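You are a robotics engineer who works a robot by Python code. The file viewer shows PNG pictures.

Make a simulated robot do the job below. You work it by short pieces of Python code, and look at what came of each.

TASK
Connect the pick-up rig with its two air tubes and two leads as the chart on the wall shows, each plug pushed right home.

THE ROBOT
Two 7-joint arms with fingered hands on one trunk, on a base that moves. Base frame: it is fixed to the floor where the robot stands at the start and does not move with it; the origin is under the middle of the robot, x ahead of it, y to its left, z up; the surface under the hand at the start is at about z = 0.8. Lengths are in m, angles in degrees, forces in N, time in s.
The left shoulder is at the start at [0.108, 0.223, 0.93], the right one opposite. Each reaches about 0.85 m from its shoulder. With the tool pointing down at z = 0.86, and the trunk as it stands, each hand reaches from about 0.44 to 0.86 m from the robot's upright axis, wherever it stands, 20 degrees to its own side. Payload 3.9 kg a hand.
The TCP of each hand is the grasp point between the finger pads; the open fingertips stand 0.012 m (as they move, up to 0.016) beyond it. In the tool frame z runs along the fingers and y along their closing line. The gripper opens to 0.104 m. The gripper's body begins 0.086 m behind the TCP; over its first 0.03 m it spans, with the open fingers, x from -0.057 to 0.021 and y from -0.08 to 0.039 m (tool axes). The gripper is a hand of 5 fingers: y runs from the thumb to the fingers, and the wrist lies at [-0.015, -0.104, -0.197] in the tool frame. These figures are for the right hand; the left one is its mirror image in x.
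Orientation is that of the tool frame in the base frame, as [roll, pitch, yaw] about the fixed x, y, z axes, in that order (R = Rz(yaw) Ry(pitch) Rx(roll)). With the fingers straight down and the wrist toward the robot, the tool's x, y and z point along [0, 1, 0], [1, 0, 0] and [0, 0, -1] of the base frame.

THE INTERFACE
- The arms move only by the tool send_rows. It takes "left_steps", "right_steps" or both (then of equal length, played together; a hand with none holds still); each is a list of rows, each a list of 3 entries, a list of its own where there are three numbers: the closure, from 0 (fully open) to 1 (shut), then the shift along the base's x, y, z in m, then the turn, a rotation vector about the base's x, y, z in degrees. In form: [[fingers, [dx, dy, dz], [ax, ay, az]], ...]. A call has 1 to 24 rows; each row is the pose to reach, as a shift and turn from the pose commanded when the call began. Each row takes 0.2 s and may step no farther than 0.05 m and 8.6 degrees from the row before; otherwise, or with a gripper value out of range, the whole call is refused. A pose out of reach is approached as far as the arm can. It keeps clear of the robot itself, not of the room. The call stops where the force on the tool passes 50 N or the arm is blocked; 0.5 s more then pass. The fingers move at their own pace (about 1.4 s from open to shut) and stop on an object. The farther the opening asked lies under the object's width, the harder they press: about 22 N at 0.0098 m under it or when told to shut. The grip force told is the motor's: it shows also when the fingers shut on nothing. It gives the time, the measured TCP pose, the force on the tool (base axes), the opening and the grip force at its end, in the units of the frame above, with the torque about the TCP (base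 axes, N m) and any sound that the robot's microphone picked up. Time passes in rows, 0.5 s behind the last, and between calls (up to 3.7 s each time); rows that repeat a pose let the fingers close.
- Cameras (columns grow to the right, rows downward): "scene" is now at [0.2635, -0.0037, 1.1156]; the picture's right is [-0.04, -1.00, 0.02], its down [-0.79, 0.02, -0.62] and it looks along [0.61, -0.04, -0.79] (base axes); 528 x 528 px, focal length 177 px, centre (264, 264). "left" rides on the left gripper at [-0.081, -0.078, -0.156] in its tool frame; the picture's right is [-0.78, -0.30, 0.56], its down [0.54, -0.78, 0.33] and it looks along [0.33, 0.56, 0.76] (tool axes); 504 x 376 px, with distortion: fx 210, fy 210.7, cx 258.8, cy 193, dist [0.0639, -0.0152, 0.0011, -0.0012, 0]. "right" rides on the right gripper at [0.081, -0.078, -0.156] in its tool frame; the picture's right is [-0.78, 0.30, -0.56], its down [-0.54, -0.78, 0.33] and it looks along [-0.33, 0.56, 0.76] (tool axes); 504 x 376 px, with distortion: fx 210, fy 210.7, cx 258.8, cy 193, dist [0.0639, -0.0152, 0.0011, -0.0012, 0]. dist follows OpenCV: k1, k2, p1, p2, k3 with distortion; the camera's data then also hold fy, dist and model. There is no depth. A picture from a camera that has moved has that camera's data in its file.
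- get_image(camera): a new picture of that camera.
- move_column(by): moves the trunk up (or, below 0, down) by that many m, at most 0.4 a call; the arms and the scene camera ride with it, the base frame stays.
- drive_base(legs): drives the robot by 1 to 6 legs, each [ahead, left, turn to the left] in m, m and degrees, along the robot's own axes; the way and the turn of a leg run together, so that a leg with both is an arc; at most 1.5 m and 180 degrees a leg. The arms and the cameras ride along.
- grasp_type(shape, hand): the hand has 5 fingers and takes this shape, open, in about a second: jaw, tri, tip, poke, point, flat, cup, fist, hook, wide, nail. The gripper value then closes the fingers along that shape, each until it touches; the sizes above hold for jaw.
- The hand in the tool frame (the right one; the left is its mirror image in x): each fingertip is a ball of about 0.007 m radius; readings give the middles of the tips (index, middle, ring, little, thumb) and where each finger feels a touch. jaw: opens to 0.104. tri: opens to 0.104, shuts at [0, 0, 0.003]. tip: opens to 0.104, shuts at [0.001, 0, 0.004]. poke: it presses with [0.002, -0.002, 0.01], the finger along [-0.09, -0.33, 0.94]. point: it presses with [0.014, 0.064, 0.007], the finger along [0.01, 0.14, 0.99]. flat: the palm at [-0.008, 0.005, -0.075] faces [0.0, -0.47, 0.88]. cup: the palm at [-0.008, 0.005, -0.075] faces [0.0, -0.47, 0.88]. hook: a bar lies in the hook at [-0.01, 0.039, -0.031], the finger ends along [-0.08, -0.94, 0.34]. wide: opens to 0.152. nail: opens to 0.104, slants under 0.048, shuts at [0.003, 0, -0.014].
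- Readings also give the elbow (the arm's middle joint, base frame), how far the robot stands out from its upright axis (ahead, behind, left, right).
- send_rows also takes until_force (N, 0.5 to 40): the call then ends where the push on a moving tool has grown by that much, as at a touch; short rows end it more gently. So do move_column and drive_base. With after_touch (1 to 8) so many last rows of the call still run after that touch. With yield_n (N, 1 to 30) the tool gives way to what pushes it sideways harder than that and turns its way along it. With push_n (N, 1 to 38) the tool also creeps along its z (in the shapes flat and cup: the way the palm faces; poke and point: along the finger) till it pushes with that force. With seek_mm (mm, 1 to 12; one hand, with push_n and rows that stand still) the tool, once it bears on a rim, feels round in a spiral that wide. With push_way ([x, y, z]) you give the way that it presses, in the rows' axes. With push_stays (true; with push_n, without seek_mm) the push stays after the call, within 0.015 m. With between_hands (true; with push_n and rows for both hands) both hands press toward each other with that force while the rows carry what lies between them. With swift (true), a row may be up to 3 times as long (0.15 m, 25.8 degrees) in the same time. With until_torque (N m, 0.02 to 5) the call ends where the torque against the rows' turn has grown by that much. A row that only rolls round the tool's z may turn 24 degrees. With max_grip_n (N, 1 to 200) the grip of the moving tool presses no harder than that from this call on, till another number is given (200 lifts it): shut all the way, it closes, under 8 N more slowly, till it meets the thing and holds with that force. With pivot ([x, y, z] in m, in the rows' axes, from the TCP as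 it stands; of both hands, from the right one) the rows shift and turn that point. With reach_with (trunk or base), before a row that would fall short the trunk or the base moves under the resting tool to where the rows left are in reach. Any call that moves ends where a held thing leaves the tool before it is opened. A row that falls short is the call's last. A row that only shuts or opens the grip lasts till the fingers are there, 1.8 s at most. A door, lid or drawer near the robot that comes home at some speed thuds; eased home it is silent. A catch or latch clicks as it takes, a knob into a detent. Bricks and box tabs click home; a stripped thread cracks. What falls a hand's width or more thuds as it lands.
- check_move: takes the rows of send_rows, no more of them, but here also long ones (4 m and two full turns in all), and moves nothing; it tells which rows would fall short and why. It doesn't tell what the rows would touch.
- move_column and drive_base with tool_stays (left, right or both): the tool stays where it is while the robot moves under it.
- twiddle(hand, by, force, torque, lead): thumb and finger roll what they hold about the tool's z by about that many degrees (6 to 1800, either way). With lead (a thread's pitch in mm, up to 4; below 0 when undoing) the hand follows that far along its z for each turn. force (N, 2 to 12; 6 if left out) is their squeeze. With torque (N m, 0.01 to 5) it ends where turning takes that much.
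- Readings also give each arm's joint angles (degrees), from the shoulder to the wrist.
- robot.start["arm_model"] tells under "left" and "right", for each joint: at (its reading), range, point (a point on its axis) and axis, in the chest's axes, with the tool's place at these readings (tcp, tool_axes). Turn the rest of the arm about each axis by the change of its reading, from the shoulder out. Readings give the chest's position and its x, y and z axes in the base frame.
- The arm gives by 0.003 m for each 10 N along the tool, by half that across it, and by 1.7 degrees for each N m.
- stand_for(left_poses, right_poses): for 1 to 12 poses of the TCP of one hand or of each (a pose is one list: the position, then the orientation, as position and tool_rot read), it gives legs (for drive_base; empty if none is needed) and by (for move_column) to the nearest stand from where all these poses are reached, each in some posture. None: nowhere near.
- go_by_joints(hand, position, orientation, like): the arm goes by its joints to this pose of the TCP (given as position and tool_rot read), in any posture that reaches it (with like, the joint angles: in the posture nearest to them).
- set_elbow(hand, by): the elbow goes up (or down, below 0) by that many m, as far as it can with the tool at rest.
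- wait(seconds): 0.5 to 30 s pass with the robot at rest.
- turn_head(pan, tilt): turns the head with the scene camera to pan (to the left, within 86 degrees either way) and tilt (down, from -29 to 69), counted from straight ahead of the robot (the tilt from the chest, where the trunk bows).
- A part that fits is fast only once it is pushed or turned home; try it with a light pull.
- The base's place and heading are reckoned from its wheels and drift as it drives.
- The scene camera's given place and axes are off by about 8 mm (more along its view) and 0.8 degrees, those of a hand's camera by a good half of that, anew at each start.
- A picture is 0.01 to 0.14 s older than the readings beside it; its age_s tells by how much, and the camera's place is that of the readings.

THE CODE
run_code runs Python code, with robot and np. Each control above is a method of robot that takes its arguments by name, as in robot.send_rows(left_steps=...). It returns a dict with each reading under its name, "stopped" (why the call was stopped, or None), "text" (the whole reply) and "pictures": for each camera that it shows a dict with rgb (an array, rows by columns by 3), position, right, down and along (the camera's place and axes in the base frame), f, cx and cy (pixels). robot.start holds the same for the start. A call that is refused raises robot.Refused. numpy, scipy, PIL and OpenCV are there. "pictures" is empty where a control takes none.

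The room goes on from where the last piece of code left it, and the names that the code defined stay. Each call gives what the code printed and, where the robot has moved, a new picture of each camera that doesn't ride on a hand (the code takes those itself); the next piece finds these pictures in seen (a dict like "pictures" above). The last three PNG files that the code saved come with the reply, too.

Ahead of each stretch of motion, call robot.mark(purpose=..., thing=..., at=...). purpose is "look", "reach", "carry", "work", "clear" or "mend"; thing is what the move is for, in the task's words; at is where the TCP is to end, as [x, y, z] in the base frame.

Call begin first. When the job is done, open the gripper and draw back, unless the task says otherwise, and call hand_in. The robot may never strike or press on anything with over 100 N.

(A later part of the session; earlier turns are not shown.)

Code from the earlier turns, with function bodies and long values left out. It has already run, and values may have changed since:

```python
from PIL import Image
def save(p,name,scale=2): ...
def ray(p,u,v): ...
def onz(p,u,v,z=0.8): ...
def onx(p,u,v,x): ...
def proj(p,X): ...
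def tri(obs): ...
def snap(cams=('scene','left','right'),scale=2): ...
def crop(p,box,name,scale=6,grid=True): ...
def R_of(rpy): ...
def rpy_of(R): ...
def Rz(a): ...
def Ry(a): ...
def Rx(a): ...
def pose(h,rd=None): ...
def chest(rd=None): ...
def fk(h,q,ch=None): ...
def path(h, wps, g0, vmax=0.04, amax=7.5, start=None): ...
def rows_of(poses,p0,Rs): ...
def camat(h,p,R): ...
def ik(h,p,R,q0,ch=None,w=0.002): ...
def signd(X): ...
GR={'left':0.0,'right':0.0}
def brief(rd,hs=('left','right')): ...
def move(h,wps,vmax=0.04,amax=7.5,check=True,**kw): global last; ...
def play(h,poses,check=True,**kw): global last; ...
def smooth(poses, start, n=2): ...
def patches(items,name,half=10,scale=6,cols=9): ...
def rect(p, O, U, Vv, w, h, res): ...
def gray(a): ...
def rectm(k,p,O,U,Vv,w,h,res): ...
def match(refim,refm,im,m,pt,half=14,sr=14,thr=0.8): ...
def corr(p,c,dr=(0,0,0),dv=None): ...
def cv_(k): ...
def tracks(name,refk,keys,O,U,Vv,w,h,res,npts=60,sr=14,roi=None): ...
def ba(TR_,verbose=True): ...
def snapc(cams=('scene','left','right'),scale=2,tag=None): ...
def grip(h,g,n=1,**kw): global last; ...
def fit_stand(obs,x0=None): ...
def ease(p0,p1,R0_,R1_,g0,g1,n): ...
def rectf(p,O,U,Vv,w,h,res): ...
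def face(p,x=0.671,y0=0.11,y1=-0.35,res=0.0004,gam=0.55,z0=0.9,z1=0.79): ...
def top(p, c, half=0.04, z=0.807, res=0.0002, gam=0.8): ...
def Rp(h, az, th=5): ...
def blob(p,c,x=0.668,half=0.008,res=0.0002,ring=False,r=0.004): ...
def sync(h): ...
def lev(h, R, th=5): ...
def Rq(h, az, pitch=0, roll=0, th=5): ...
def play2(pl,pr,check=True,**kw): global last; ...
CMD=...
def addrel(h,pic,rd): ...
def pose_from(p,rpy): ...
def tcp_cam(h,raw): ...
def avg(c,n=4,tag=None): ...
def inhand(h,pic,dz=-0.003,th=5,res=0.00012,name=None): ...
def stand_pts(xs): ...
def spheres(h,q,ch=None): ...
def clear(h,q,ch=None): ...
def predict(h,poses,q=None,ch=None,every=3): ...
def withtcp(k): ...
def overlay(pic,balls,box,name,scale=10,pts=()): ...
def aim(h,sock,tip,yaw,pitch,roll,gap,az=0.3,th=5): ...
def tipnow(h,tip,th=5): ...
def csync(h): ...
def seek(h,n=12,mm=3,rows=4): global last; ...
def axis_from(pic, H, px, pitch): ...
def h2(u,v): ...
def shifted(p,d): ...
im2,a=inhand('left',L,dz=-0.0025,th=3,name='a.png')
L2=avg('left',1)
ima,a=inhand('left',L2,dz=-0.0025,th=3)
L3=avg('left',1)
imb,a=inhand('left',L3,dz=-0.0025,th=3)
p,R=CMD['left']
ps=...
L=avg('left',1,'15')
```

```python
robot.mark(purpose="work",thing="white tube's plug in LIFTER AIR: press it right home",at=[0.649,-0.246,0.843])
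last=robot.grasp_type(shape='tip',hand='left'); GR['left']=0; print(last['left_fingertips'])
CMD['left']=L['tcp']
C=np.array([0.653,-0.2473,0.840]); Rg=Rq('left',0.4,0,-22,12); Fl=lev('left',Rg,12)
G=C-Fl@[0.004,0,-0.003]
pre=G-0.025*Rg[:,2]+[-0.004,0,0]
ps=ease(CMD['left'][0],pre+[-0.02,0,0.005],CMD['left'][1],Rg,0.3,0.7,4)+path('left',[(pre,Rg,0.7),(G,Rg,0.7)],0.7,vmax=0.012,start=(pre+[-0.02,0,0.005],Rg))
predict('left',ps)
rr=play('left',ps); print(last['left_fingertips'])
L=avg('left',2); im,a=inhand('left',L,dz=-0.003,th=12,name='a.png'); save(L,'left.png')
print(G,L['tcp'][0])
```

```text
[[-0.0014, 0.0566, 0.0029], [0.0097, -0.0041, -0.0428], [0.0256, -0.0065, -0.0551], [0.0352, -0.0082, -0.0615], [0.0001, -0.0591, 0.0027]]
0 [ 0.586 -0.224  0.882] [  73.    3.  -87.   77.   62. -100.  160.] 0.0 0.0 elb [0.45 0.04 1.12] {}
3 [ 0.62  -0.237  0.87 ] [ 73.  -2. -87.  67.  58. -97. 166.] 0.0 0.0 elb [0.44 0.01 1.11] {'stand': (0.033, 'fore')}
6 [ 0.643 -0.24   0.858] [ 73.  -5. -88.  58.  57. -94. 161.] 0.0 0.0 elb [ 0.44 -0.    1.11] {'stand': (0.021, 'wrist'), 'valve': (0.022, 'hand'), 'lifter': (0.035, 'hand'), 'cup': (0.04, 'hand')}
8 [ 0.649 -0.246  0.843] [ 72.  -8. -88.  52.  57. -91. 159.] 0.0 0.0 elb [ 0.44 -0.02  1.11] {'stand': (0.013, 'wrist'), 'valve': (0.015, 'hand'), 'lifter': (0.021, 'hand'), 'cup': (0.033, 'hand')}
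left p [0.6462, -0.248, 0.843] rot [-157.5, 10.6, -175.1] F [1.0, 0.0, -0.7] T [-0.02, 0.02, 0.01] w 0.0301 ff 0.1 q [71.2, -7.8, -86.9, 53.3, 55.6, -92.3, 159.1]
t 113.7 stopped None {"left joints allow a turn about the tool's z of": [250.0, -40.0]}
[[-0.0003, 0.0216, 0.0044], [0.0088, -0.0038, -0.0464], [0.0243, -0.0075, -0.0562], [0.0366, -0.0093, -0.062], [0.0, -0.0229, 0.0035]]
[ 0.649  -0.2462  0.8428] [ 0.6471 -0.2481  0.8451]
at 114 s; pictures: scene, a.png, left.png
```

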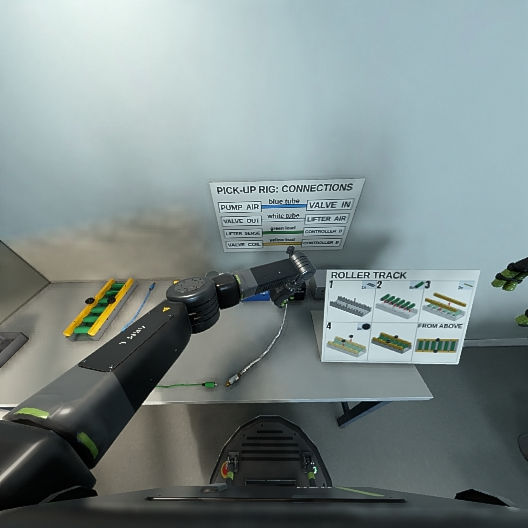

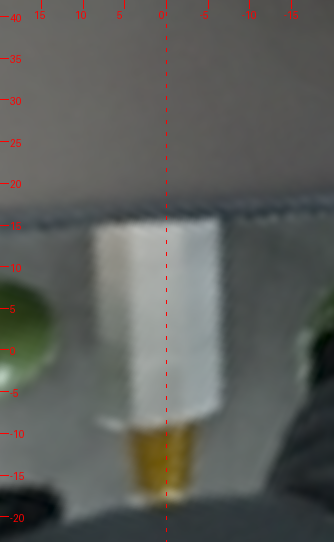

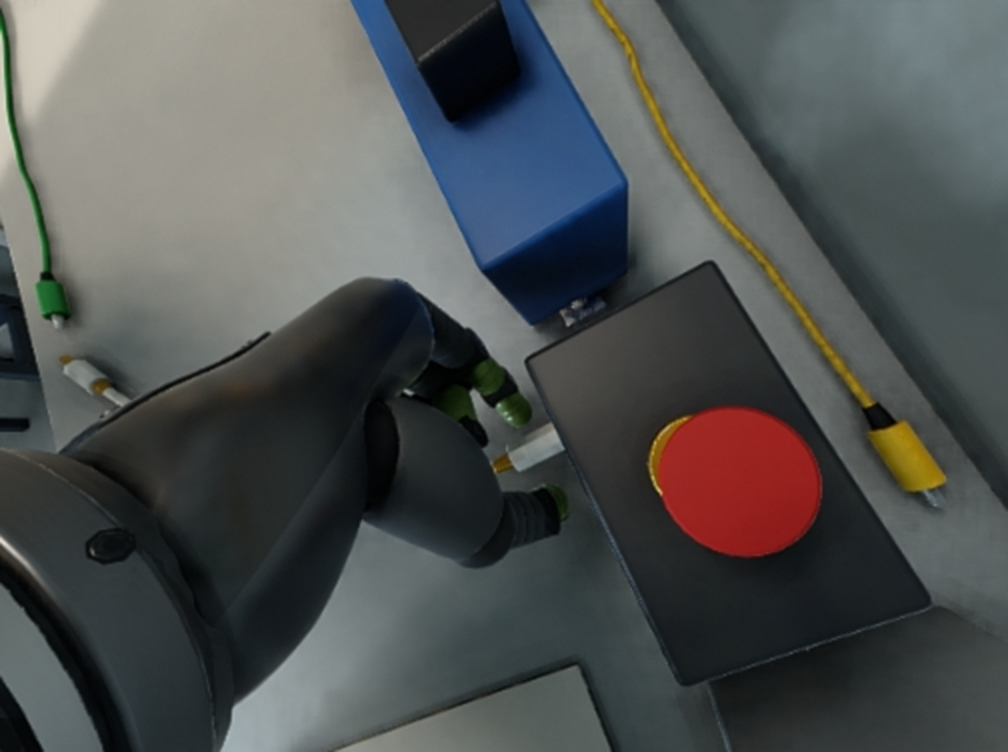

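```python
p,R=CMD['left']
rr=play('left',[(p+[0.0008,0.0014,-0.0015],R,0.75),(p+[0.0008,0.0014,-0.0015],R,1.0),(p+[0.0008,0.0014,-0.0015],R,1.0)],check=False,max_grip_n=200)
print(last['left_fingertips'])
L=avg('left',1); im1,a=inhand('left',L,dz=-0.003,th=12); La=L
p,R=CMD['left']
rr=move('left',[(p+[0.018,0.0001,0],R,1)],vmax=0.003,until_force=22)
print(last['left_fingertips'])
L=avg('left',1); im2,a=inhand('left',L,dz=-0.003,th=12); print(La['tcp'][0],L['tcp'][0])
Image.fromarray(np.hstack([im1,im2])).save('a.png')
```

```text
left p [0.6469, -0.2473, 0.8419] rot [-157.5, 10.6, -175.0] F [-1.5, -0.7, 0.4] T [0.0, 0.0, 0.01] w 0.0101 ff 22.1 q [71.1, -7.9, -86.9, 52.9, 55.5, -92.0, 158.8]
t 116.0 stopped None {'left_mean force': [-0.88, 0.2, -0.06], 'left_touch': [[-0.0023, 0.0082, 0.004], None, None, None, [-0.001, -0.006, 0.002]], 'right_mean force': [-0.13, -0.19, -0.04], "left joints allow a turn about the tool's z of": [240.0, -40.0]}
[[-0.0018, 0.0123, 0.004], [0.0076, -0.0036, -0.0546], [0.0251, -0.0062, -0.063], [0.0368, -0.0073, -0.0684], [0.0003, -0.0111, 0.0026]]
left p [0.6561, -0.2464, 0.842] rot [-157.4, 9.8, -175.3] F [-20.9, 1.7, 1.2] T [0.0, 0.09, 0.12] w 0.01 ff 22.2 q [71.4, -10.1, -86.2, 46.5, 56.0, -90.6, 154.7]
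t 117.9 stopped None {'left_touch': [[0.0007, 0.0084, 0.004], None, None, None, [0.0045, -0.0058, 0.0018]], "left joints allow a turn about the tool's z of": [220.0, -20.0], 'heard': 'snap'}
[[-0.0004, 0.0122, 0.0045], [0.0079, -0.0031, -0.0574], [0.0261, -0.0041, -0.0659], [0.0367, -0.0046, -0.07], [0.0046, -0.0099, 0.0021]]
[ 0.6487 -0.2468  0.842 ] [ 0.6581 -0.2464  0.8415]
at 118 s; pictures: scene, a.png
```

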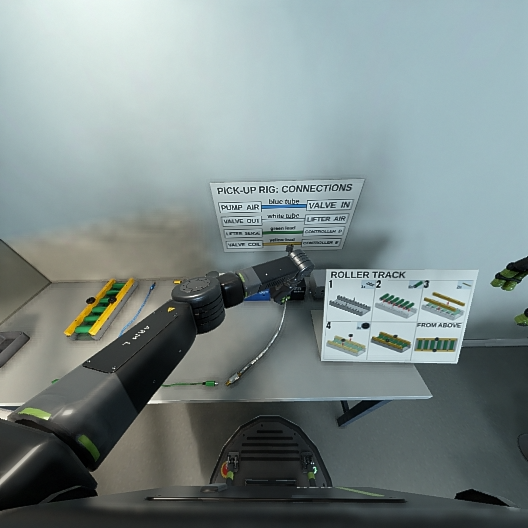

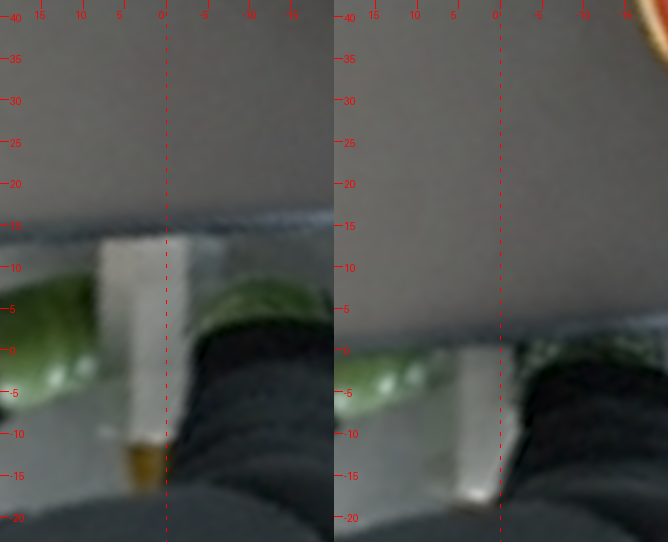

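```python
p,R=CMD['left']
rr=play('left',[(p+[-0.005,0,0],R,1),(p+[-0.010,0,0],R,1)]+[(p+[-0.0135,0,0],R,1)]*3,check=False)
robot.mark(purpose="clear",thing="white tube's plug in LIFTER AIR",at=[0.58,-0.22,0.89])
p,R=CMD['left']
rr=play('left',[(p+[0.001,0,0],R,0.7)],check=False)
ps=smooth(path('left',[(p+[-0.008,0.009,0.025],R,0.68),((0.585,-0.222,0.885),Rq('left',355,0,-22,8),0.68)],0.7,vmax=0.025,start=CMD['left']),CMD['left'],1)
rr=play('left',ps)
L=avg('left',1,'16'); save(L,'left.png')
Image.fromarray(top(L,(0.655,-0.248),z=0.840,half=0.04,res=0.0001,gam=0.6)).save('a.png')
```

```text
left p [0.654, -0.2466, 0.8422] rot [-157.4, 10.7, -175.2] F [2.1, -2.1, 1.9] T [0.0, 0.01, 0.04] w 0.01 ff 21.7 q [71.8, -8.4, -87.7, 51.0, 56.6, -90.9, 157.9]
t 118.9 stopped None {'left_mean force': [0.39, -1.93, 2.21], 'left_touch': [[-0.0008, 0.0082, 0.002], None, None, None, [0.0027, -0.0055, 0.0026]], 'right_mean force': [0.13, 0.36, -0.12], "left joints allow a turn about the tool's z of": [240.0, -40.0]}
left p [0.6542, -0.2463, 0.8421] rot [-157.5, 10.6, -175.2] F [-0.3, -0.7, 0.1] T [-0.01, 0.01, 0.01] w 0.0298 ff 0.1 q [71.8, -8.6, -87.7, 50.6, 56.6, -90.9, 157.6]
t 120.5 stopped None {"left joints allow a turn about the tool's z of": [240.0, -40.0]}
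left p [0.5831, -0.2221, 0.884] rot [-157.5, 7.3, 177.8] F [0.0, -0.3, -1.0] T [-0.02, 0.02, -0.03] w 0.0332 ff 0.1 q [73.1, 3.2, -86.1, 79.0, 60.9, -101.3, 163.4]
t 122.0 stopped None {"left joints allow a turn about the tool's z of": [360.0, -20.0]}
at 122 s; pictures: scene, left.png, a.png
```

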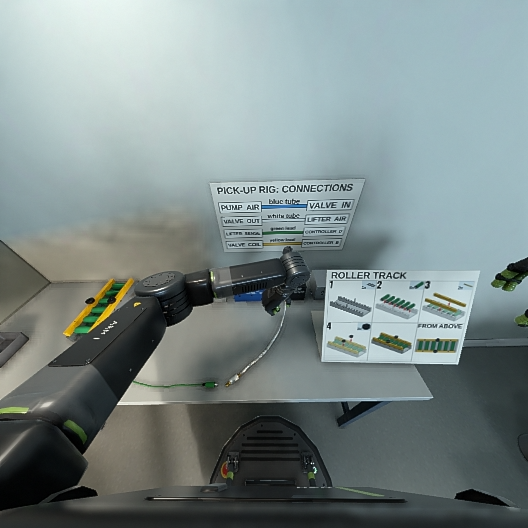

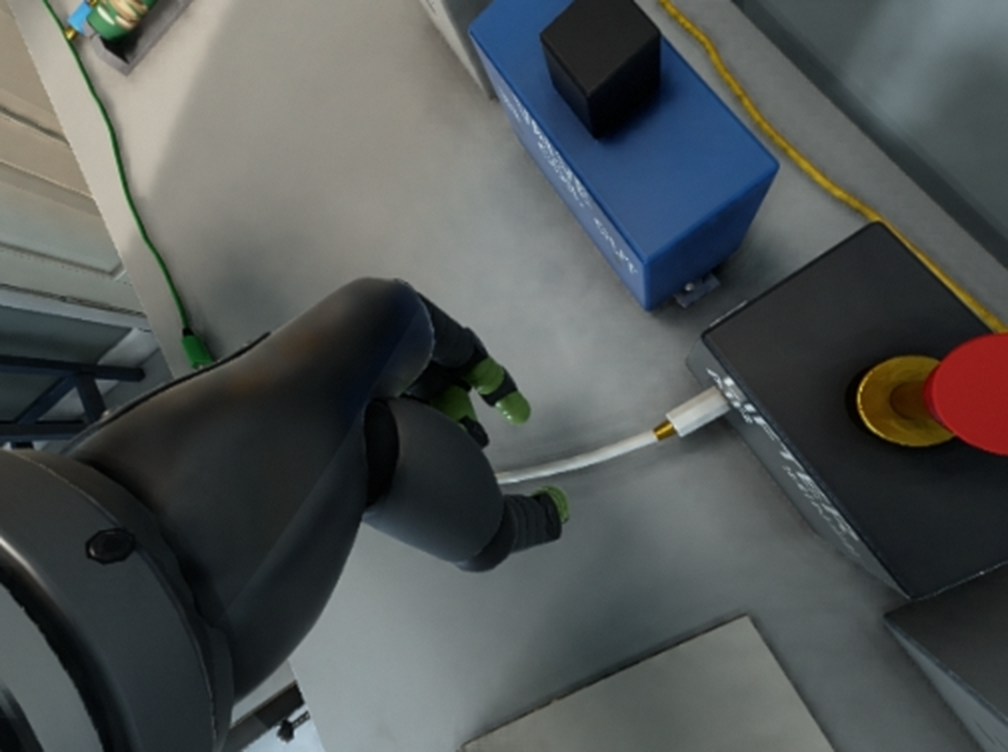

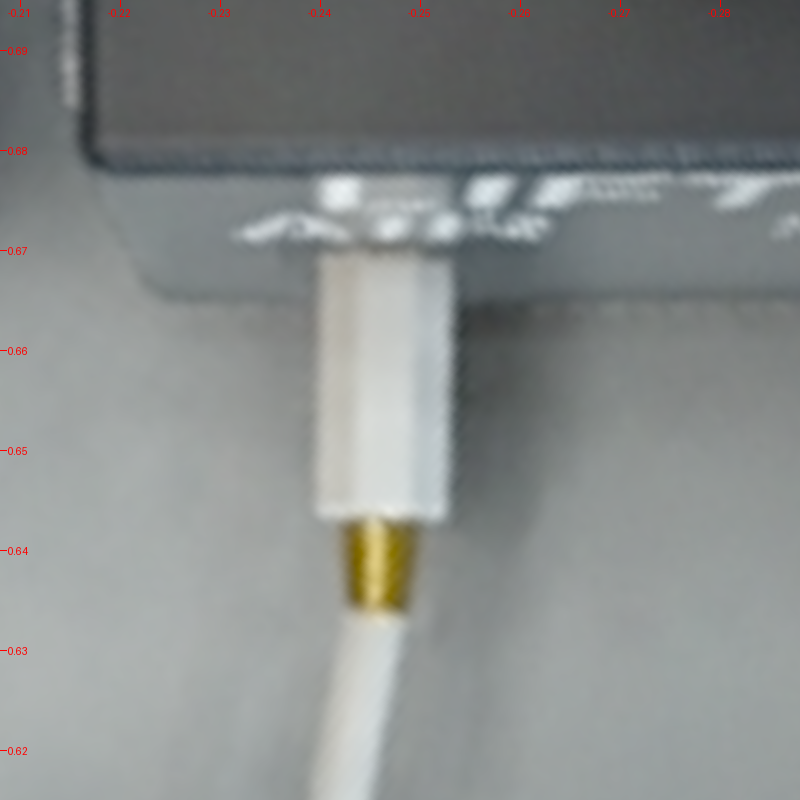

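```python
S=avg('scene',3,'16')
Image.fromarray(top(S,(0.40,-0.06),z=0.807,half=0.055,res=0.0002)).save('a.png')
def rpath(h,wps,g0=None,vmax=0.04,amax=7.5,n=2):
    return smooth(path(h,wps,GR[h] if g0 is None else g0,vmax,amax,start=CMD[h]),CMD[h],n)
csync('right')
pl=rpath('left',[((0.55,-0.12,0.95),Rq('left',320,0,-15),0.6),((0.50,0.08,0.99),Rq('left',255,0,-5),0.5),((0.47,0.22,0.98),Rq('left',205,0,0),0.5)])
ql=predict('left',pl,every=4)
W2=np.array([0.39,-0.068,0.807])
pr=rpath('right',[((0.41,-0.35,1.08),Rq('right',95,0,0,0),0.4),((0.40,-0.15,0.95),Rq('right',130,0,0,0),0.6),(W2+[0,0,0.04],Rq('right',143,0,0,0),0.7)])
qr=predict('right',pr)
qr=predict('right',[(W2,Rq('right',143,0,0,0),1)],qr)
pr2=path('right',[((0.44,-0.06,0.85),Rq('right',100,0,0,0),1),((0.54,-0.11,0.85),Rq('right',35,0,10,0),1),((0.60,-0.16,0.845),Rq('right',0,0,15,0),1),((0.655,-0.16,0.845),Rq('right',0,0,15,0),1)],1,start=(W2,Rq('right',143,0,0,0)))
qr=predict('right',pr2,qr)
```

```text
0 [ 0.578 -0.202  0.898] [  75.    8.  -87.   85.   61. -102.  158.] 0.0 0.0 elb [0.45 0.07 1.12] {}
4 [ 0.551 -0.119  0.947] [  82.   24.  -89.  107.   63. -101.  133.] 0.0 0.0 elb [0.44 0.16 1.17] {}
8 [ 0.528 -0.031  0.968] [ 86.  47. -91. 125.  57. -87. 103.] 0.0 0.0 elb [0.37 0.27 1.19] {}
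12 [0.506 0.058 0.985] [ 87.  72. -91. 130.  64. -65.  59.] 0.0 0.0 elb [0.25 0.35 1.21] {}
16 [0.487 0.14  0.986] [ 86.  87. -91. 120.  95. -52.  -4.] 0.0 0.0 elb [0.17 0.37 1.21] {}
20 [0.47 0.22 0.98] [ 85.  89. -91. 101. 123. -66. -60.] 0.0 0.0 elb [0.16 0.37 1.21] {}
0 [ 0.402 -0.574  1.139] [ 142.  101. -103.  139. -100.  101. -121.] 0.0 0.0 elb [ 0.1  -0.72  1.17] {}
2 [ 0.404 -0.5    1.119] [ 137.   92. -104.  143.  -96.   93. -114.] 0.0077 2.5 elb [ 0.14 -0.73  1.21] {}
3 [ 0.406 -0.462  1.11 ] [ 130.   84. -101.  143.  -95.   89. -112.] 0.0142 4.5 elb [ 0.17 -0.72  1.24] {}
4 [ 0.407 -0.425  1.1  ] [ 124.   76.  -97.  143.  -95.   87. -108.] 0.0186 5.9 elb [ 0.21 -0.71  1.26] {}
5 [ 0.408 -0.388  1.089] [ 118.   67.  -94.  143.  -97.   86. -104.] 0.0207 6.6 elb [ 0.26 -0.69  1.28] {}
6 [ 0.409 -0.352  1.076] [ 112.   58.  -92.  143. -100.   86. -100.] 0.0211 6.8 elb [ 0.3  -0.67  1.28] {}
7 [ 0.408 -0.317  1.058] [ 106.   51.  -91.  143. -105.   85.  -98.] 0.0205 6.5 elb [ 0.34 -0.64  1.27] {}
8 [ 0.407 -0.283  1.037] [ 100.   44.  -90.  143. -112.   85.  -97.] 0.0183 5.7 elb [ 0.37 -0.62  1.25] {}
9 [ 0.405 -0.25   1.015] [  94.   38.  -91.  143. -121.   85.  -96.] 0.0136 4.0 elb [ 0.4  -0.59  1.22] {}
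10 [ 0.403 -0.217  0.993] [  89.   33.  -93.  143. -130.   84.  -96.] 0.0058 1.6 elb [ 0.41 -0.56  1.2 ] {}
12 [ 0.4   -0.155  0.948] [  83.   24.  -99.  137. -140.   78. -102.] 0.0 0.0 elb [ 0.43 -0.52  1.17] {}
15 [ 0.393 -0.089  0.873] [  75.   14. -107.  123. -149.   68. -107.] 0.0 0.0 elb [ 0.44 -0.46  1.12] {}
16 [ 0.39  -0.068  0.847] [  73.   10. -109.  118. -151.   64. -109.] 0.0 0.0 elb [ 0.44 -0.44  1.1 ] {}
0 [ 0.39  -0.068  0.807] [  68.   10. -112.  113. -157.   61. -109.] 0.0 0.0 elb [ 0.43 -0.44  1.08] {}
0 [ 0.398 -0.067  0.814] [  67.    9. -109.  113. -157.   67. -104.] 0.0 0.0 elb [ 0.43 -0.43  1.07] {}
3 [ 0.423 -0.063  0.836] [  65.    5. -103.  111. -157.   84.  -91.] 0.0 0.0 elb [ 0.42 -0.41  1.06] {}
6 [ 0.451 -0.066  0.85 ] [  62.    0.  -97.  105. -155.   98.  -80.] 0.0 0.0 elb [ 0.42 -0.38  1.05] {}
9 [ 0.484 -0.082  0.85 ] [  60.   -1.  -90.   97. -152.  106.  -70.] 0.0 0.0 elb [ 0.41 -0.37  1.04] {}
12 [ 0.518 -0.099  0.85 ] [  58.   -3.  -82.   86. -149.  111.  -60.] 0.0 0.0 elb [ 0.41 -0.36  1.04] {}
15 [ 0.552 -0.12   0.849] [  57.   -5.  -75.   75. -147.  114.  -51.] 0.0 0.0 elb [ 0.4  -0.35  1.04] {}
18 [ 0.588 -0.15   0.846] [  58.   -5.  -68.   66. -145.  114.  -40.] 0.0 0.0 elb [ 0.41 -0.36  1.04] {}
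21 [ 0.655 -0.16   0.845] [  65.  -12.  -65.   40. -145.  104.  -46.] 0.0 0.0 elb [ 0.42 -0.32  1.08] {'valve': (0.01, 'hand'), 'cube': (0.011, 'hand'), 'lifter': (0.001, 'hand'), 'wall': (0.035, 'cam')}
at 122 s; pictures: a.png
```

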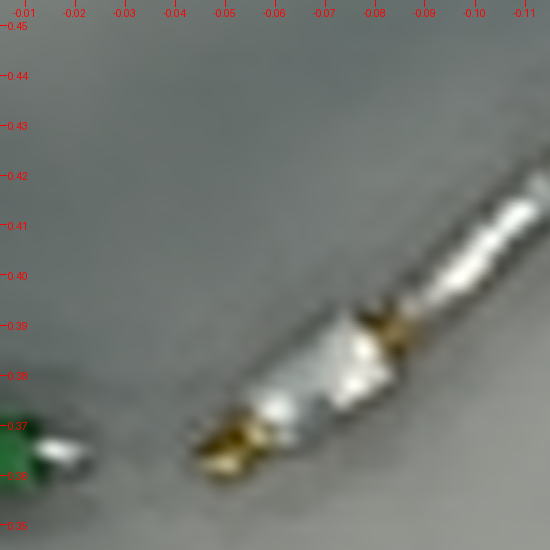

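```python
W2=np.array([0.379,-0.069,0.807]); Rg=Rq('right',126,0,0,3)
pr=rpath('right',[((0.47,-0.42,1.14),Rq('right',65,0,0,3),0.2),((0.46,-0.22,1.0),Rq('right',90,0,0,3),0.5),(W2+[0.005,-0.01,0.07],Rg,0.7),(W2+[0,0,0.035],Rg,0.72)])
qr=predict('right',pr,every=4)
robot.mark(purpose="reach",thing="white tube, second plug",at=W2.tolist())
last=robot.grasp_type(shape='nail',hand='right'); GR['right']=0; print(last['right_fingertips'])
rr=play2(pl,pr); print(last['right_fingertips'])
Rr=avg('right',3,'17'); L=avg('left',3,'17'); save(Rr,'right.png'); save(L,'left.png')
```

```text
0 [ 0.412 -0.58   1.148] [ 142.   98. -103.  137. -101.  102. -117.] 0.0 0.0 elb [ 0.11 -0.73  1.19] {}
4 [ 0.458 -0.452  1.14 ] [ 135.   70. -106.  139.  -99.   94.  -88.] 0.0 0.0 elb [ 0.22 -0.7   1.3 ] {}
8 [ 0.466 -0.334  1.08 ] [ 123.   47. -108.  141. -108.   86.  -71.] 0.0 0.0 elb [ 0.33 -0.63  1.33] {}
12 [ 0.456 -0.222  1.   ] [ 110.   25. -111.  137. -123.   82.  -62.] 0.0 0.0 elb [ 0.42 -0.52  1.3 ] {}
16 [ 0.409 -0.126  0.918] [  98.    9. -117.  130. -141.   73.  -67.] 0.0 0.0 elb [ 0.45 -0.43  1.24] {}
19 [ 0.379 -0.069  0.842] [  88.   -2. -124.  119. -152.   67.  -70.] 0.0 0.0 elb [ 0.45 -0.37  1.18] {}
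[[-0.0004, 0.0581, 0.0023], [-0.0089, -0.0041, -0.0446], [-0.0252, -0.0068, -0.0552], [-0.0378, -0.0079, -0.0619], [-0.0003, -0.0583, 0.0017]]
left p [0.4687, 0.2176, 0.9796] rot [-179.9, 4.7, 25.2] F [0.5, -0.1, -0.2] T [-0.02, 0.02, 0.0] w 0.0512 ff 0.1 q [82.5, 90.0, -88.0, 104.1, 122.0, -65.4, -58.2]
right p [0.3746, -0.0687, 0.8406] rot [-179.7, -2.9, 125.9] F [0.5, 0.8, -0.1] T [-0.01, 0.01, 0.02] w 0.0299 ff 0.1 q [84.9, 0.3, -122.2, 120.7, -153.1, 69.3, -72.7]
t 128.9 stopped None {"left joints allow a turn about the tool's z of": [140.0, -190.0], "right joints allow a turn about the tool's z of": [330.0, -100.0]}
[[0.0022, 0.0221, -0.0146], [-0.0096, -0.0039, -0.0479], [-0.0252, -0.0068, -0.0552], [-0.0362, -0.0082, -0.0623], [0.0023, -0.0229, -0.0145]]
at 129 s; pictures: scene, right.png, left.png
```

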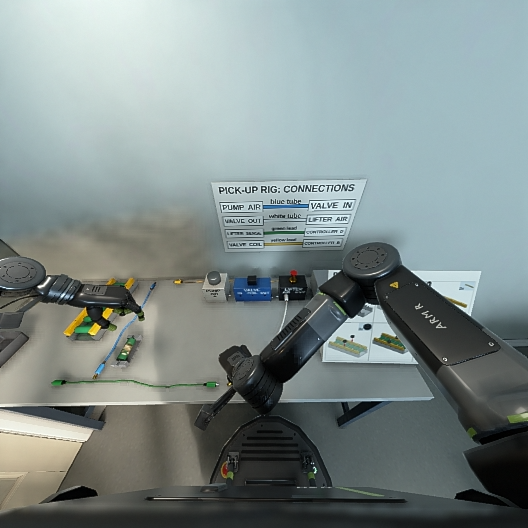

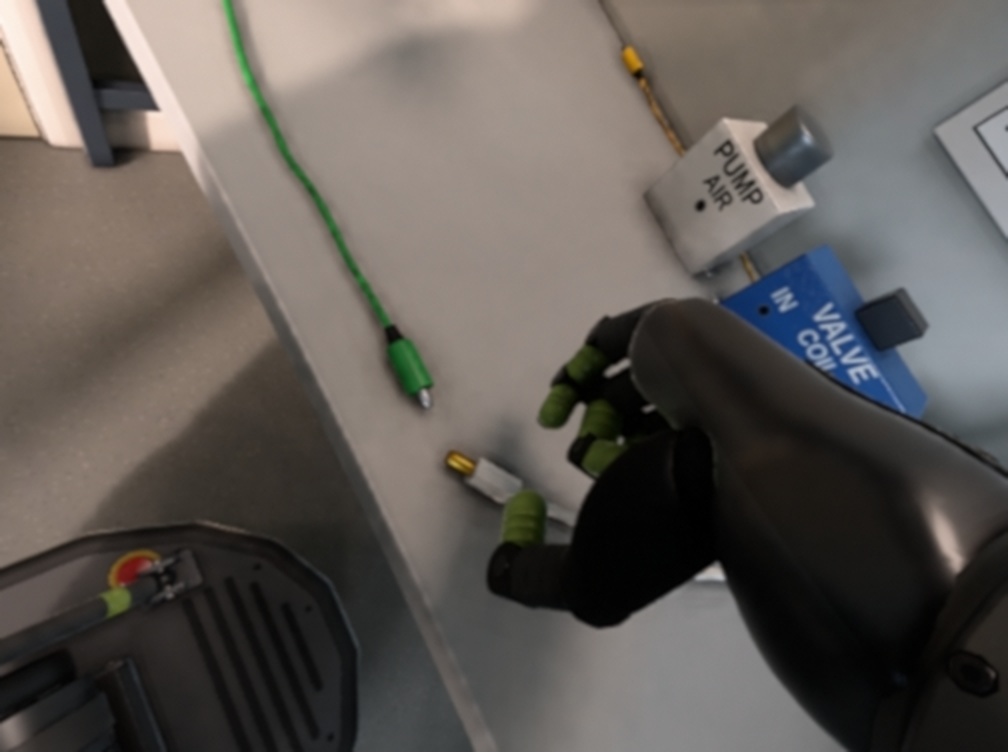

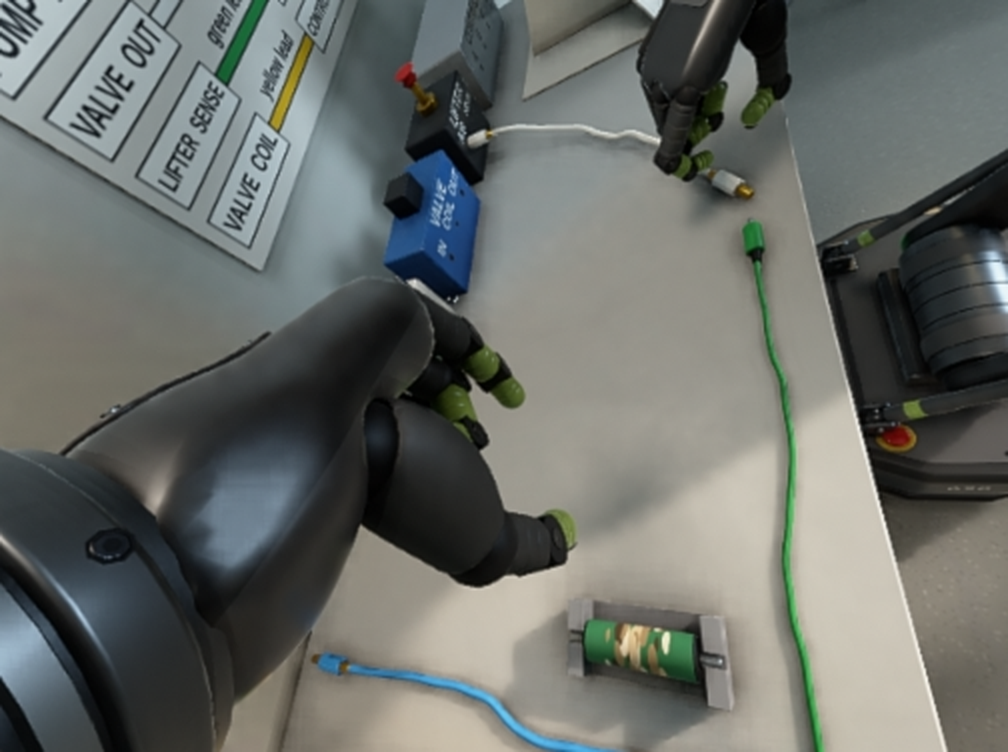

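```python
Image.fromarray(top(Rr,(0.378,-0.068),z=0.8072,half=0.035,res=0.0001,gam=0.7)).save('a.png')
crop(L,(340,70,390,110),'b.png',18)
print(Rr['tcp'][0],CMD['right'][0])
print(tri([(Rr,224.5,228),(L,374.5,97)]),tri([(Rr,235.5,234.5),(L,369,93)]))
```

```text
[ 0.3765 -0.0678  0.8407] [ 0.379 -0.069  0.842]
(array([ 0.3629, -0.0484,  0.8061]), [0.0005, 0.0005]) (array([ 0.3698, -0.0592,  0.8078]), [0.0001, 0.0001])
at 129 s; pictures: a.png, b.png
```

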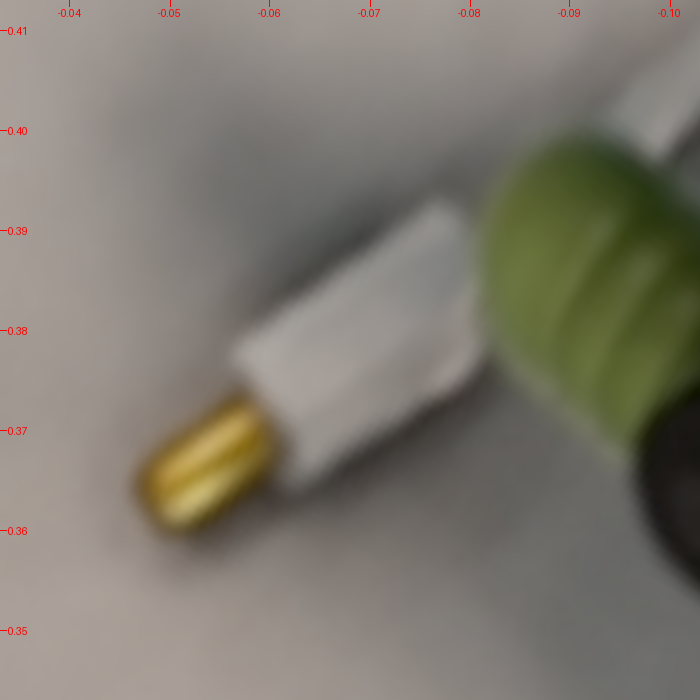

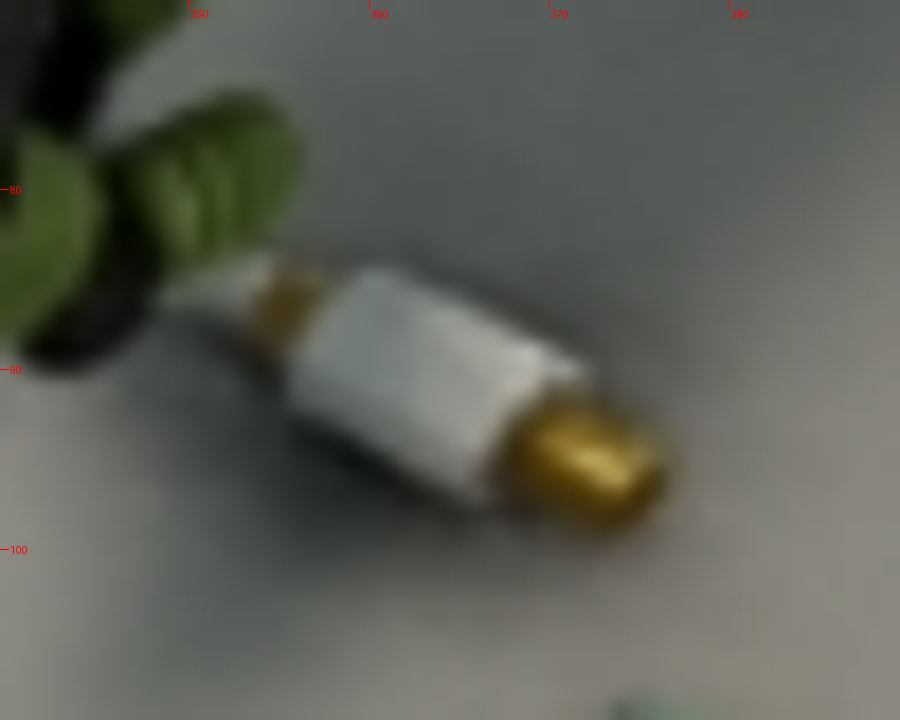

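```python
CMD['right']=Rr['tcp']
Rg=Rq('right',126,0,0,8); Fl=lev('right',Rg,8)
G=np.array([0.3783,-0.070,0])-0.0032*Fl[:,0]
rr=move('right',[(G+[0,0,0.805],Rg,0.74)],vmax=0.02)
Rr=avg('right',1); im0,a=inhand('right',Rr,dz=0.8072-Rr['tcp'][0][2],th=8)
rr=move('right',[(G+[0,0,0.788],Rg,0.74)],vmax=0.004,until_force=3); print(last['right_fingertips'])
Rr=avg('right',2); im1,a=inhand('right',Rr,dz=0.8072-Rr['tcp'][0][2],th=8); print(Rr['tcp'][0],G)
Image.fromarray(np.hstack([im0,im1])).save('a.png')
L=avg('left',2); crop(L,(320,30,410,120),'b.png',10)
```

```text
right p [0.3799, -0.073, 0.8062] rot [179.7, -7.7, 125.7] F [0.3, 0.0, 0.3] T [-0.03, 0.0, -0.01] w 0.0264 ff 0.1 q [74.4, 8.1, -120.3, 117.8, -161.9, 64.9, -78.0]
t 129.7 stopped None {"right joints allow a turn about the tool's z of": [330.0, -100.0]}
right p [0.3803, -0.0742, 0.7931] rot [179.8, -7.7, 125.5] F [0.6, -0.1, 1.0] T [0.01, -0.02, 0.0] w 0.0277 ff 0.2 q [70.2, 9.4, -118.8, 115.7, -164.0, 64.7, -81.1]
t 131.4 stopped stopped in row 5 (right hand): the force on the tool changed by as much as was asked; the commanded pose now lies on the row's line, as far along as the tool got {'right_touch': [None, None, None, None, [-0.0023, -0.0242, -0.0074]], "right joints allow a turn about the tool's z of": [340.0, -90.0], 'stopped in row 5 (right hand)': "the force on the tool changed by as much as was asked; the commanded pose now lies on the row's line, as far along as the tool got"}
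[[0.0022, 0.0209, -0.0149], [-0.0088, -0.0041, -0.0487], [-0.0254, -0.007, -0.0545], [-0.0366, -0.0074, -0.0614], [0.002, -0.0212, -0.0152]]
[ 0.38   -0.0728  0.7927] [ 0.3802 -0.0726  0.    ]
at 131 s; pictures: scene, a.png, b.png
```

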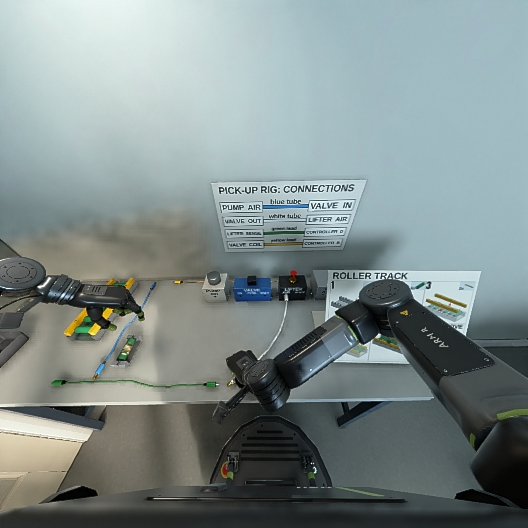

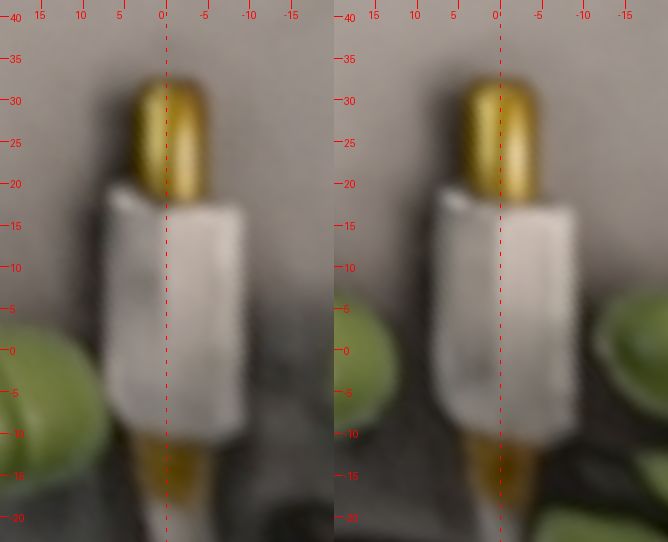

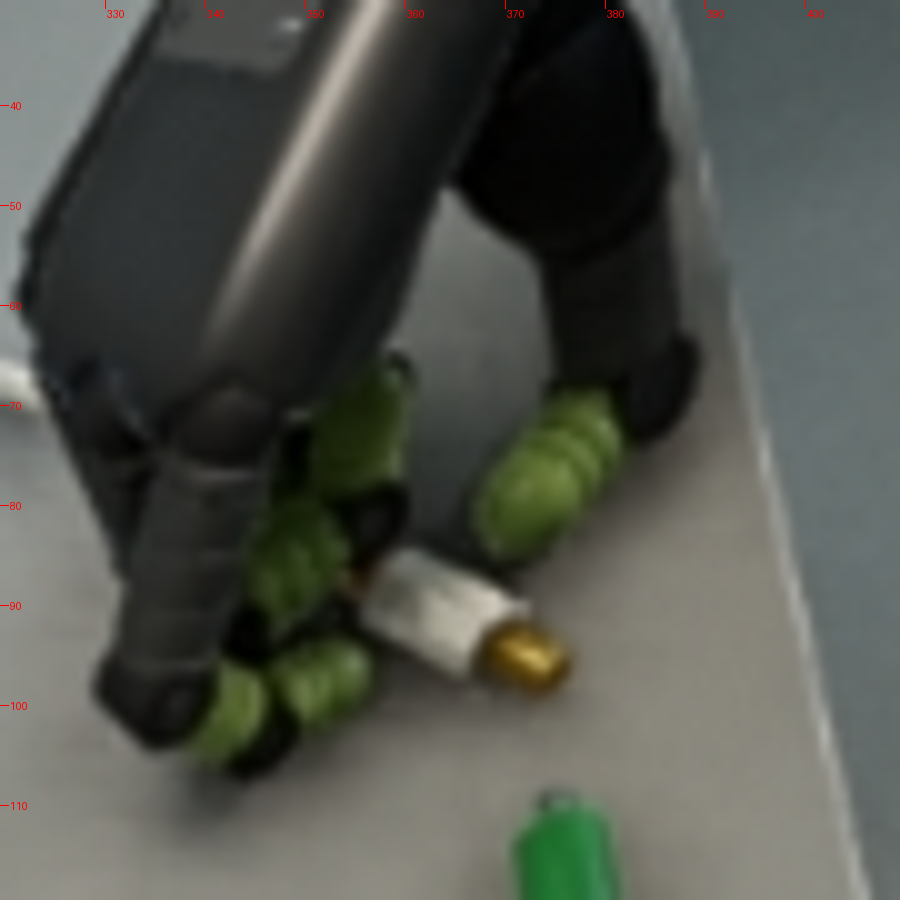

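```python
last=robot.send_rows(right_steps=[[1.0,[0,0,0],[0,0,0]]]*2,max_grip_n=12,push_n=3); GR['right']=1; brief(last,('right',)); print(last['right_fingertips'])
Rr=avg('right',2); CMD['right']=Rr['tcp']; print(Rr['tcp'][0]); im0,a=inhand('right',Rr,dz=0.0145,th=8)
robot.mark(purpose="carry",thing="white tube, second plug to VALVE OUT",at=[0.62,-0.16,0.826])
p,R=CMD['right']
rr=move('right',[(p+[0,0,0.016],R,1.0),(p+[0.02,0.005,0.032],Rq('right',112,0,0,8),1.0)],vmax=0.009,amax=5); print(last['right_fingertips'])
Rr=avg('right',2); im1,a=inhand('right',Rr,dz=0.0145,th=8)
Image.fromarray(np.hstack([im0,im1])).save('a.png')
L=avg('left',2); crop(L,(310,20,400,110),'b.png',10); crop(Rr,(215,170,325,280),'c.png',8)
```

```text
right p [0.3789, -0.0735, 0.7922] rot [179.8, -7.7, 125.5] F [0.3, 0.2, 2.1] T [-0.03, 0.01, -0.01] w 0.0088 ff 12.0 q [70.1, 9.4, -118.9, 115.7, -164.2, 64.6, -81.0]
t 133.8 stopped None {'left_mean force': [0.29, 0.17, -0.26], 'right_mean force': [0.07, -0.26, 3.35], 'right_touch': [[0.0038, 0.0055, -0.0145], None, None, None, [0.0033, -0.0075, -0.0148]], "right joints allow a turn about the tool's z of": [340.0, 0.0]}
[[0.0042, 0.0094, -0.0141], [-0.0085, -0.0027, -0.0579], [-0.0253, -0.0057, -0.0641], [-0.0365, -0.0087, -0.069], [0.0024, -0.0127, -0.0155]]
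[ 0.3815 -0.0737  0.7921]
right p [0.4016, -0.0713, 0.8234] rot [-179.9, -8.2, 112.0] F [-1.2, 1.2, -0.3] T [0.03, 0.03, 0.01] w 0.0082 ff 12.5 q [70.5, 7.8, -113.1, 116.6, -159.1, 76.1, -74.1]
t 135.3 stopped None {'right_touch': [[0.0038, 0.0054, -0.0143], None, None, None, [0.0032, -0.0079, -0.0153]], "right joints allow a turn about the tool's z of": [320.0, -110.0]}
[[0.0042, 0.0094, -0.0141], [-0.0092, -0.0019, -0.0591], [-0.0254, -0.0051, -0.0648], [-0.0372, -0.0056, -0.0696], [0.0024, -0.0127, -0.0155]]
at 136 s; pictures: scene, a.png, b.png, c.png
```

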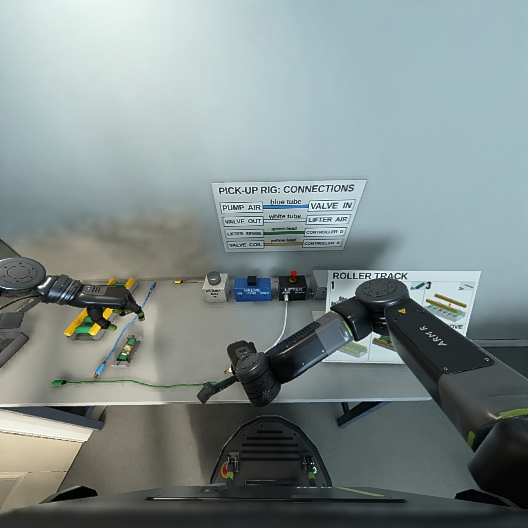

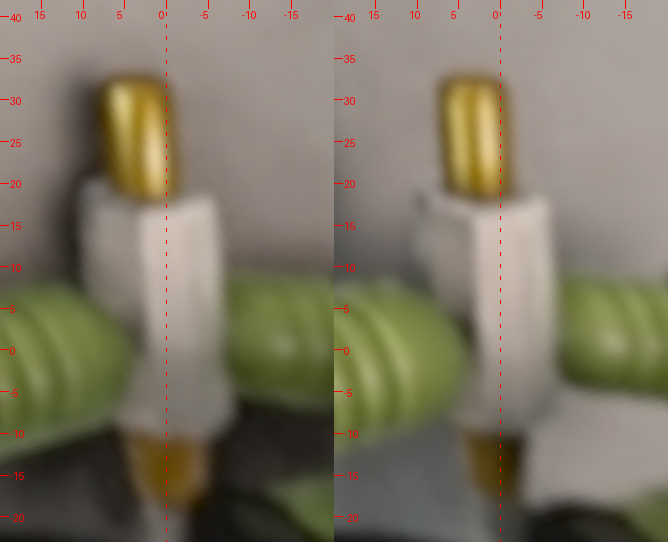

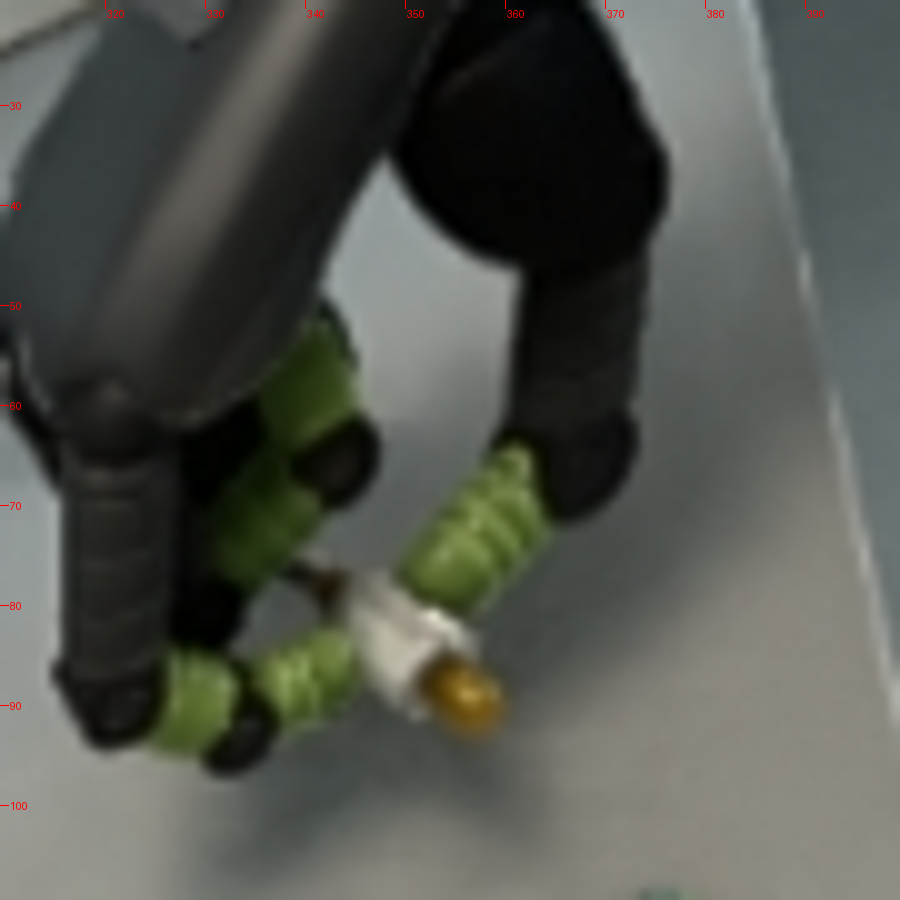

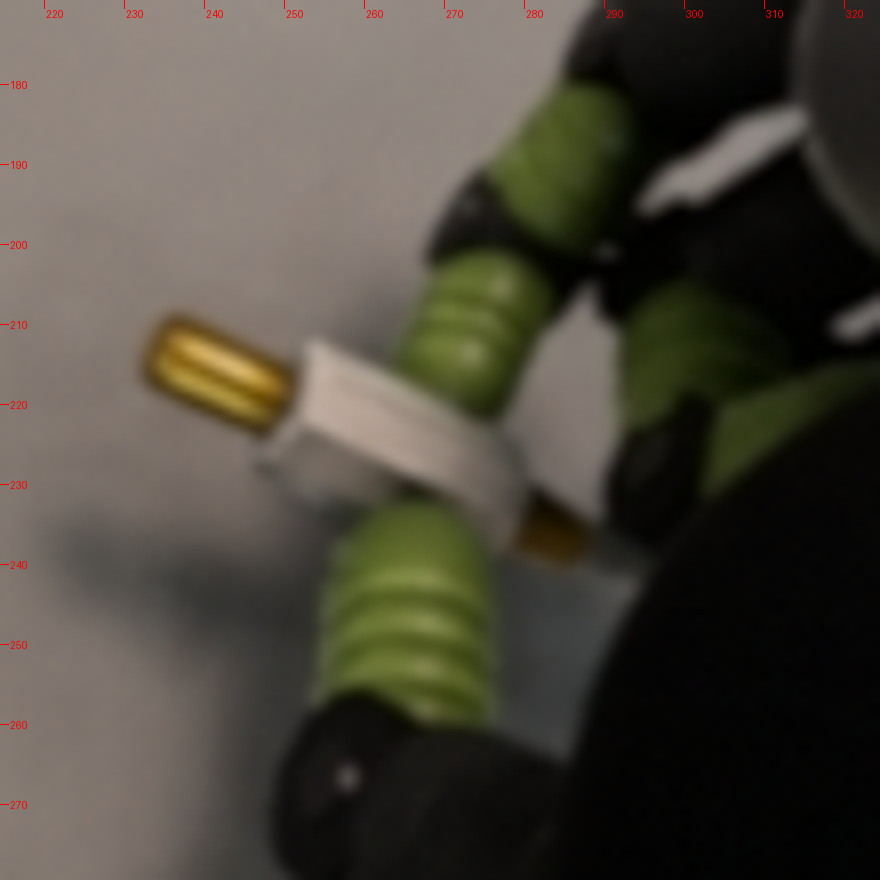

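```python
ps=rpath('right',[((0.46,-0.07,0.828),Rq('right',80,0,3,8),1),((0.515,-0.12,0.828),Rq('right',35,0,10,8),1),((0.545,-0.15,0.827),Rq('right',8,0,14,8),1)])
predict('right',ps,every=4)
rr=play('right',ps); print(last['right_fingertips'])
Rr=avg('right',3,'18'); im1,a=inhand('right',Rr,dz=0.0145,th=8,name='a.png'); save(Rr,'right.png')
L=avg('left',3,'18'); save(L,'left.png')
```

```text
0 [ 0.413 -0.069  0.825] [  70.    6. -111.  114. -157.   80.  -71.] 0.0 0.0 elb [ 0.43 -0.41  1.09] {}
4 [ 0.459 -0.073  0.828] [  66.    2. -103.  104. -151.   93.  -60.] 0.0 0.0 elb [ 0.42 -0.39  1.07] {}
8 [ 0.491 -0.099  0.828] [  62.    2.  -95.   97. -147.  102.  -47.] 0.0 0.0 elb [ 0.42 -0.39  1.06] {}
12 [ 0.522 -0.128  0.828] [  59.    2.  -87.   89. -142.  109.  -34.] 0.0 0.0 elb [ 0.41 -0.39  1.04] {}
15 [ 0.545 -0.15   0.827] [  57.    3.  -79.   83. -140.  112.  -22.] 0.0 0.0 elb [ 0.4  -0.39  1.03] {}
right p [0.5429, -0.1504, 0.826] rot [-165.9, -7.9, 6.1] F [-0.4, 0.6, 0.4] T [0.0, 0.02, -0.03] w 0.0082 ff 12.2 q [67.2, 3.8, -92.6, 84.0, -126.3, 104.1, -13.6]
t 139.3 stopped None {'right_touch': [[0.0039, 0.0067, -0.0142], None, None, None, [0.0044, -0.0084, -0.0151]], "right joints allow a turn about the tool's z of": [240.0, -80.0]}
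[[0.0042, 0.0094, -0.0141], [-0.0092, -0.0019, -0.0591], [-0.0248, -0.0056, -0.0657], [-0.0378, -0.0052, -0.0696], [0.0041, -0.0131, -0.016]]
at 139 s; pictures: scene, a.png, right.png, left.png
```

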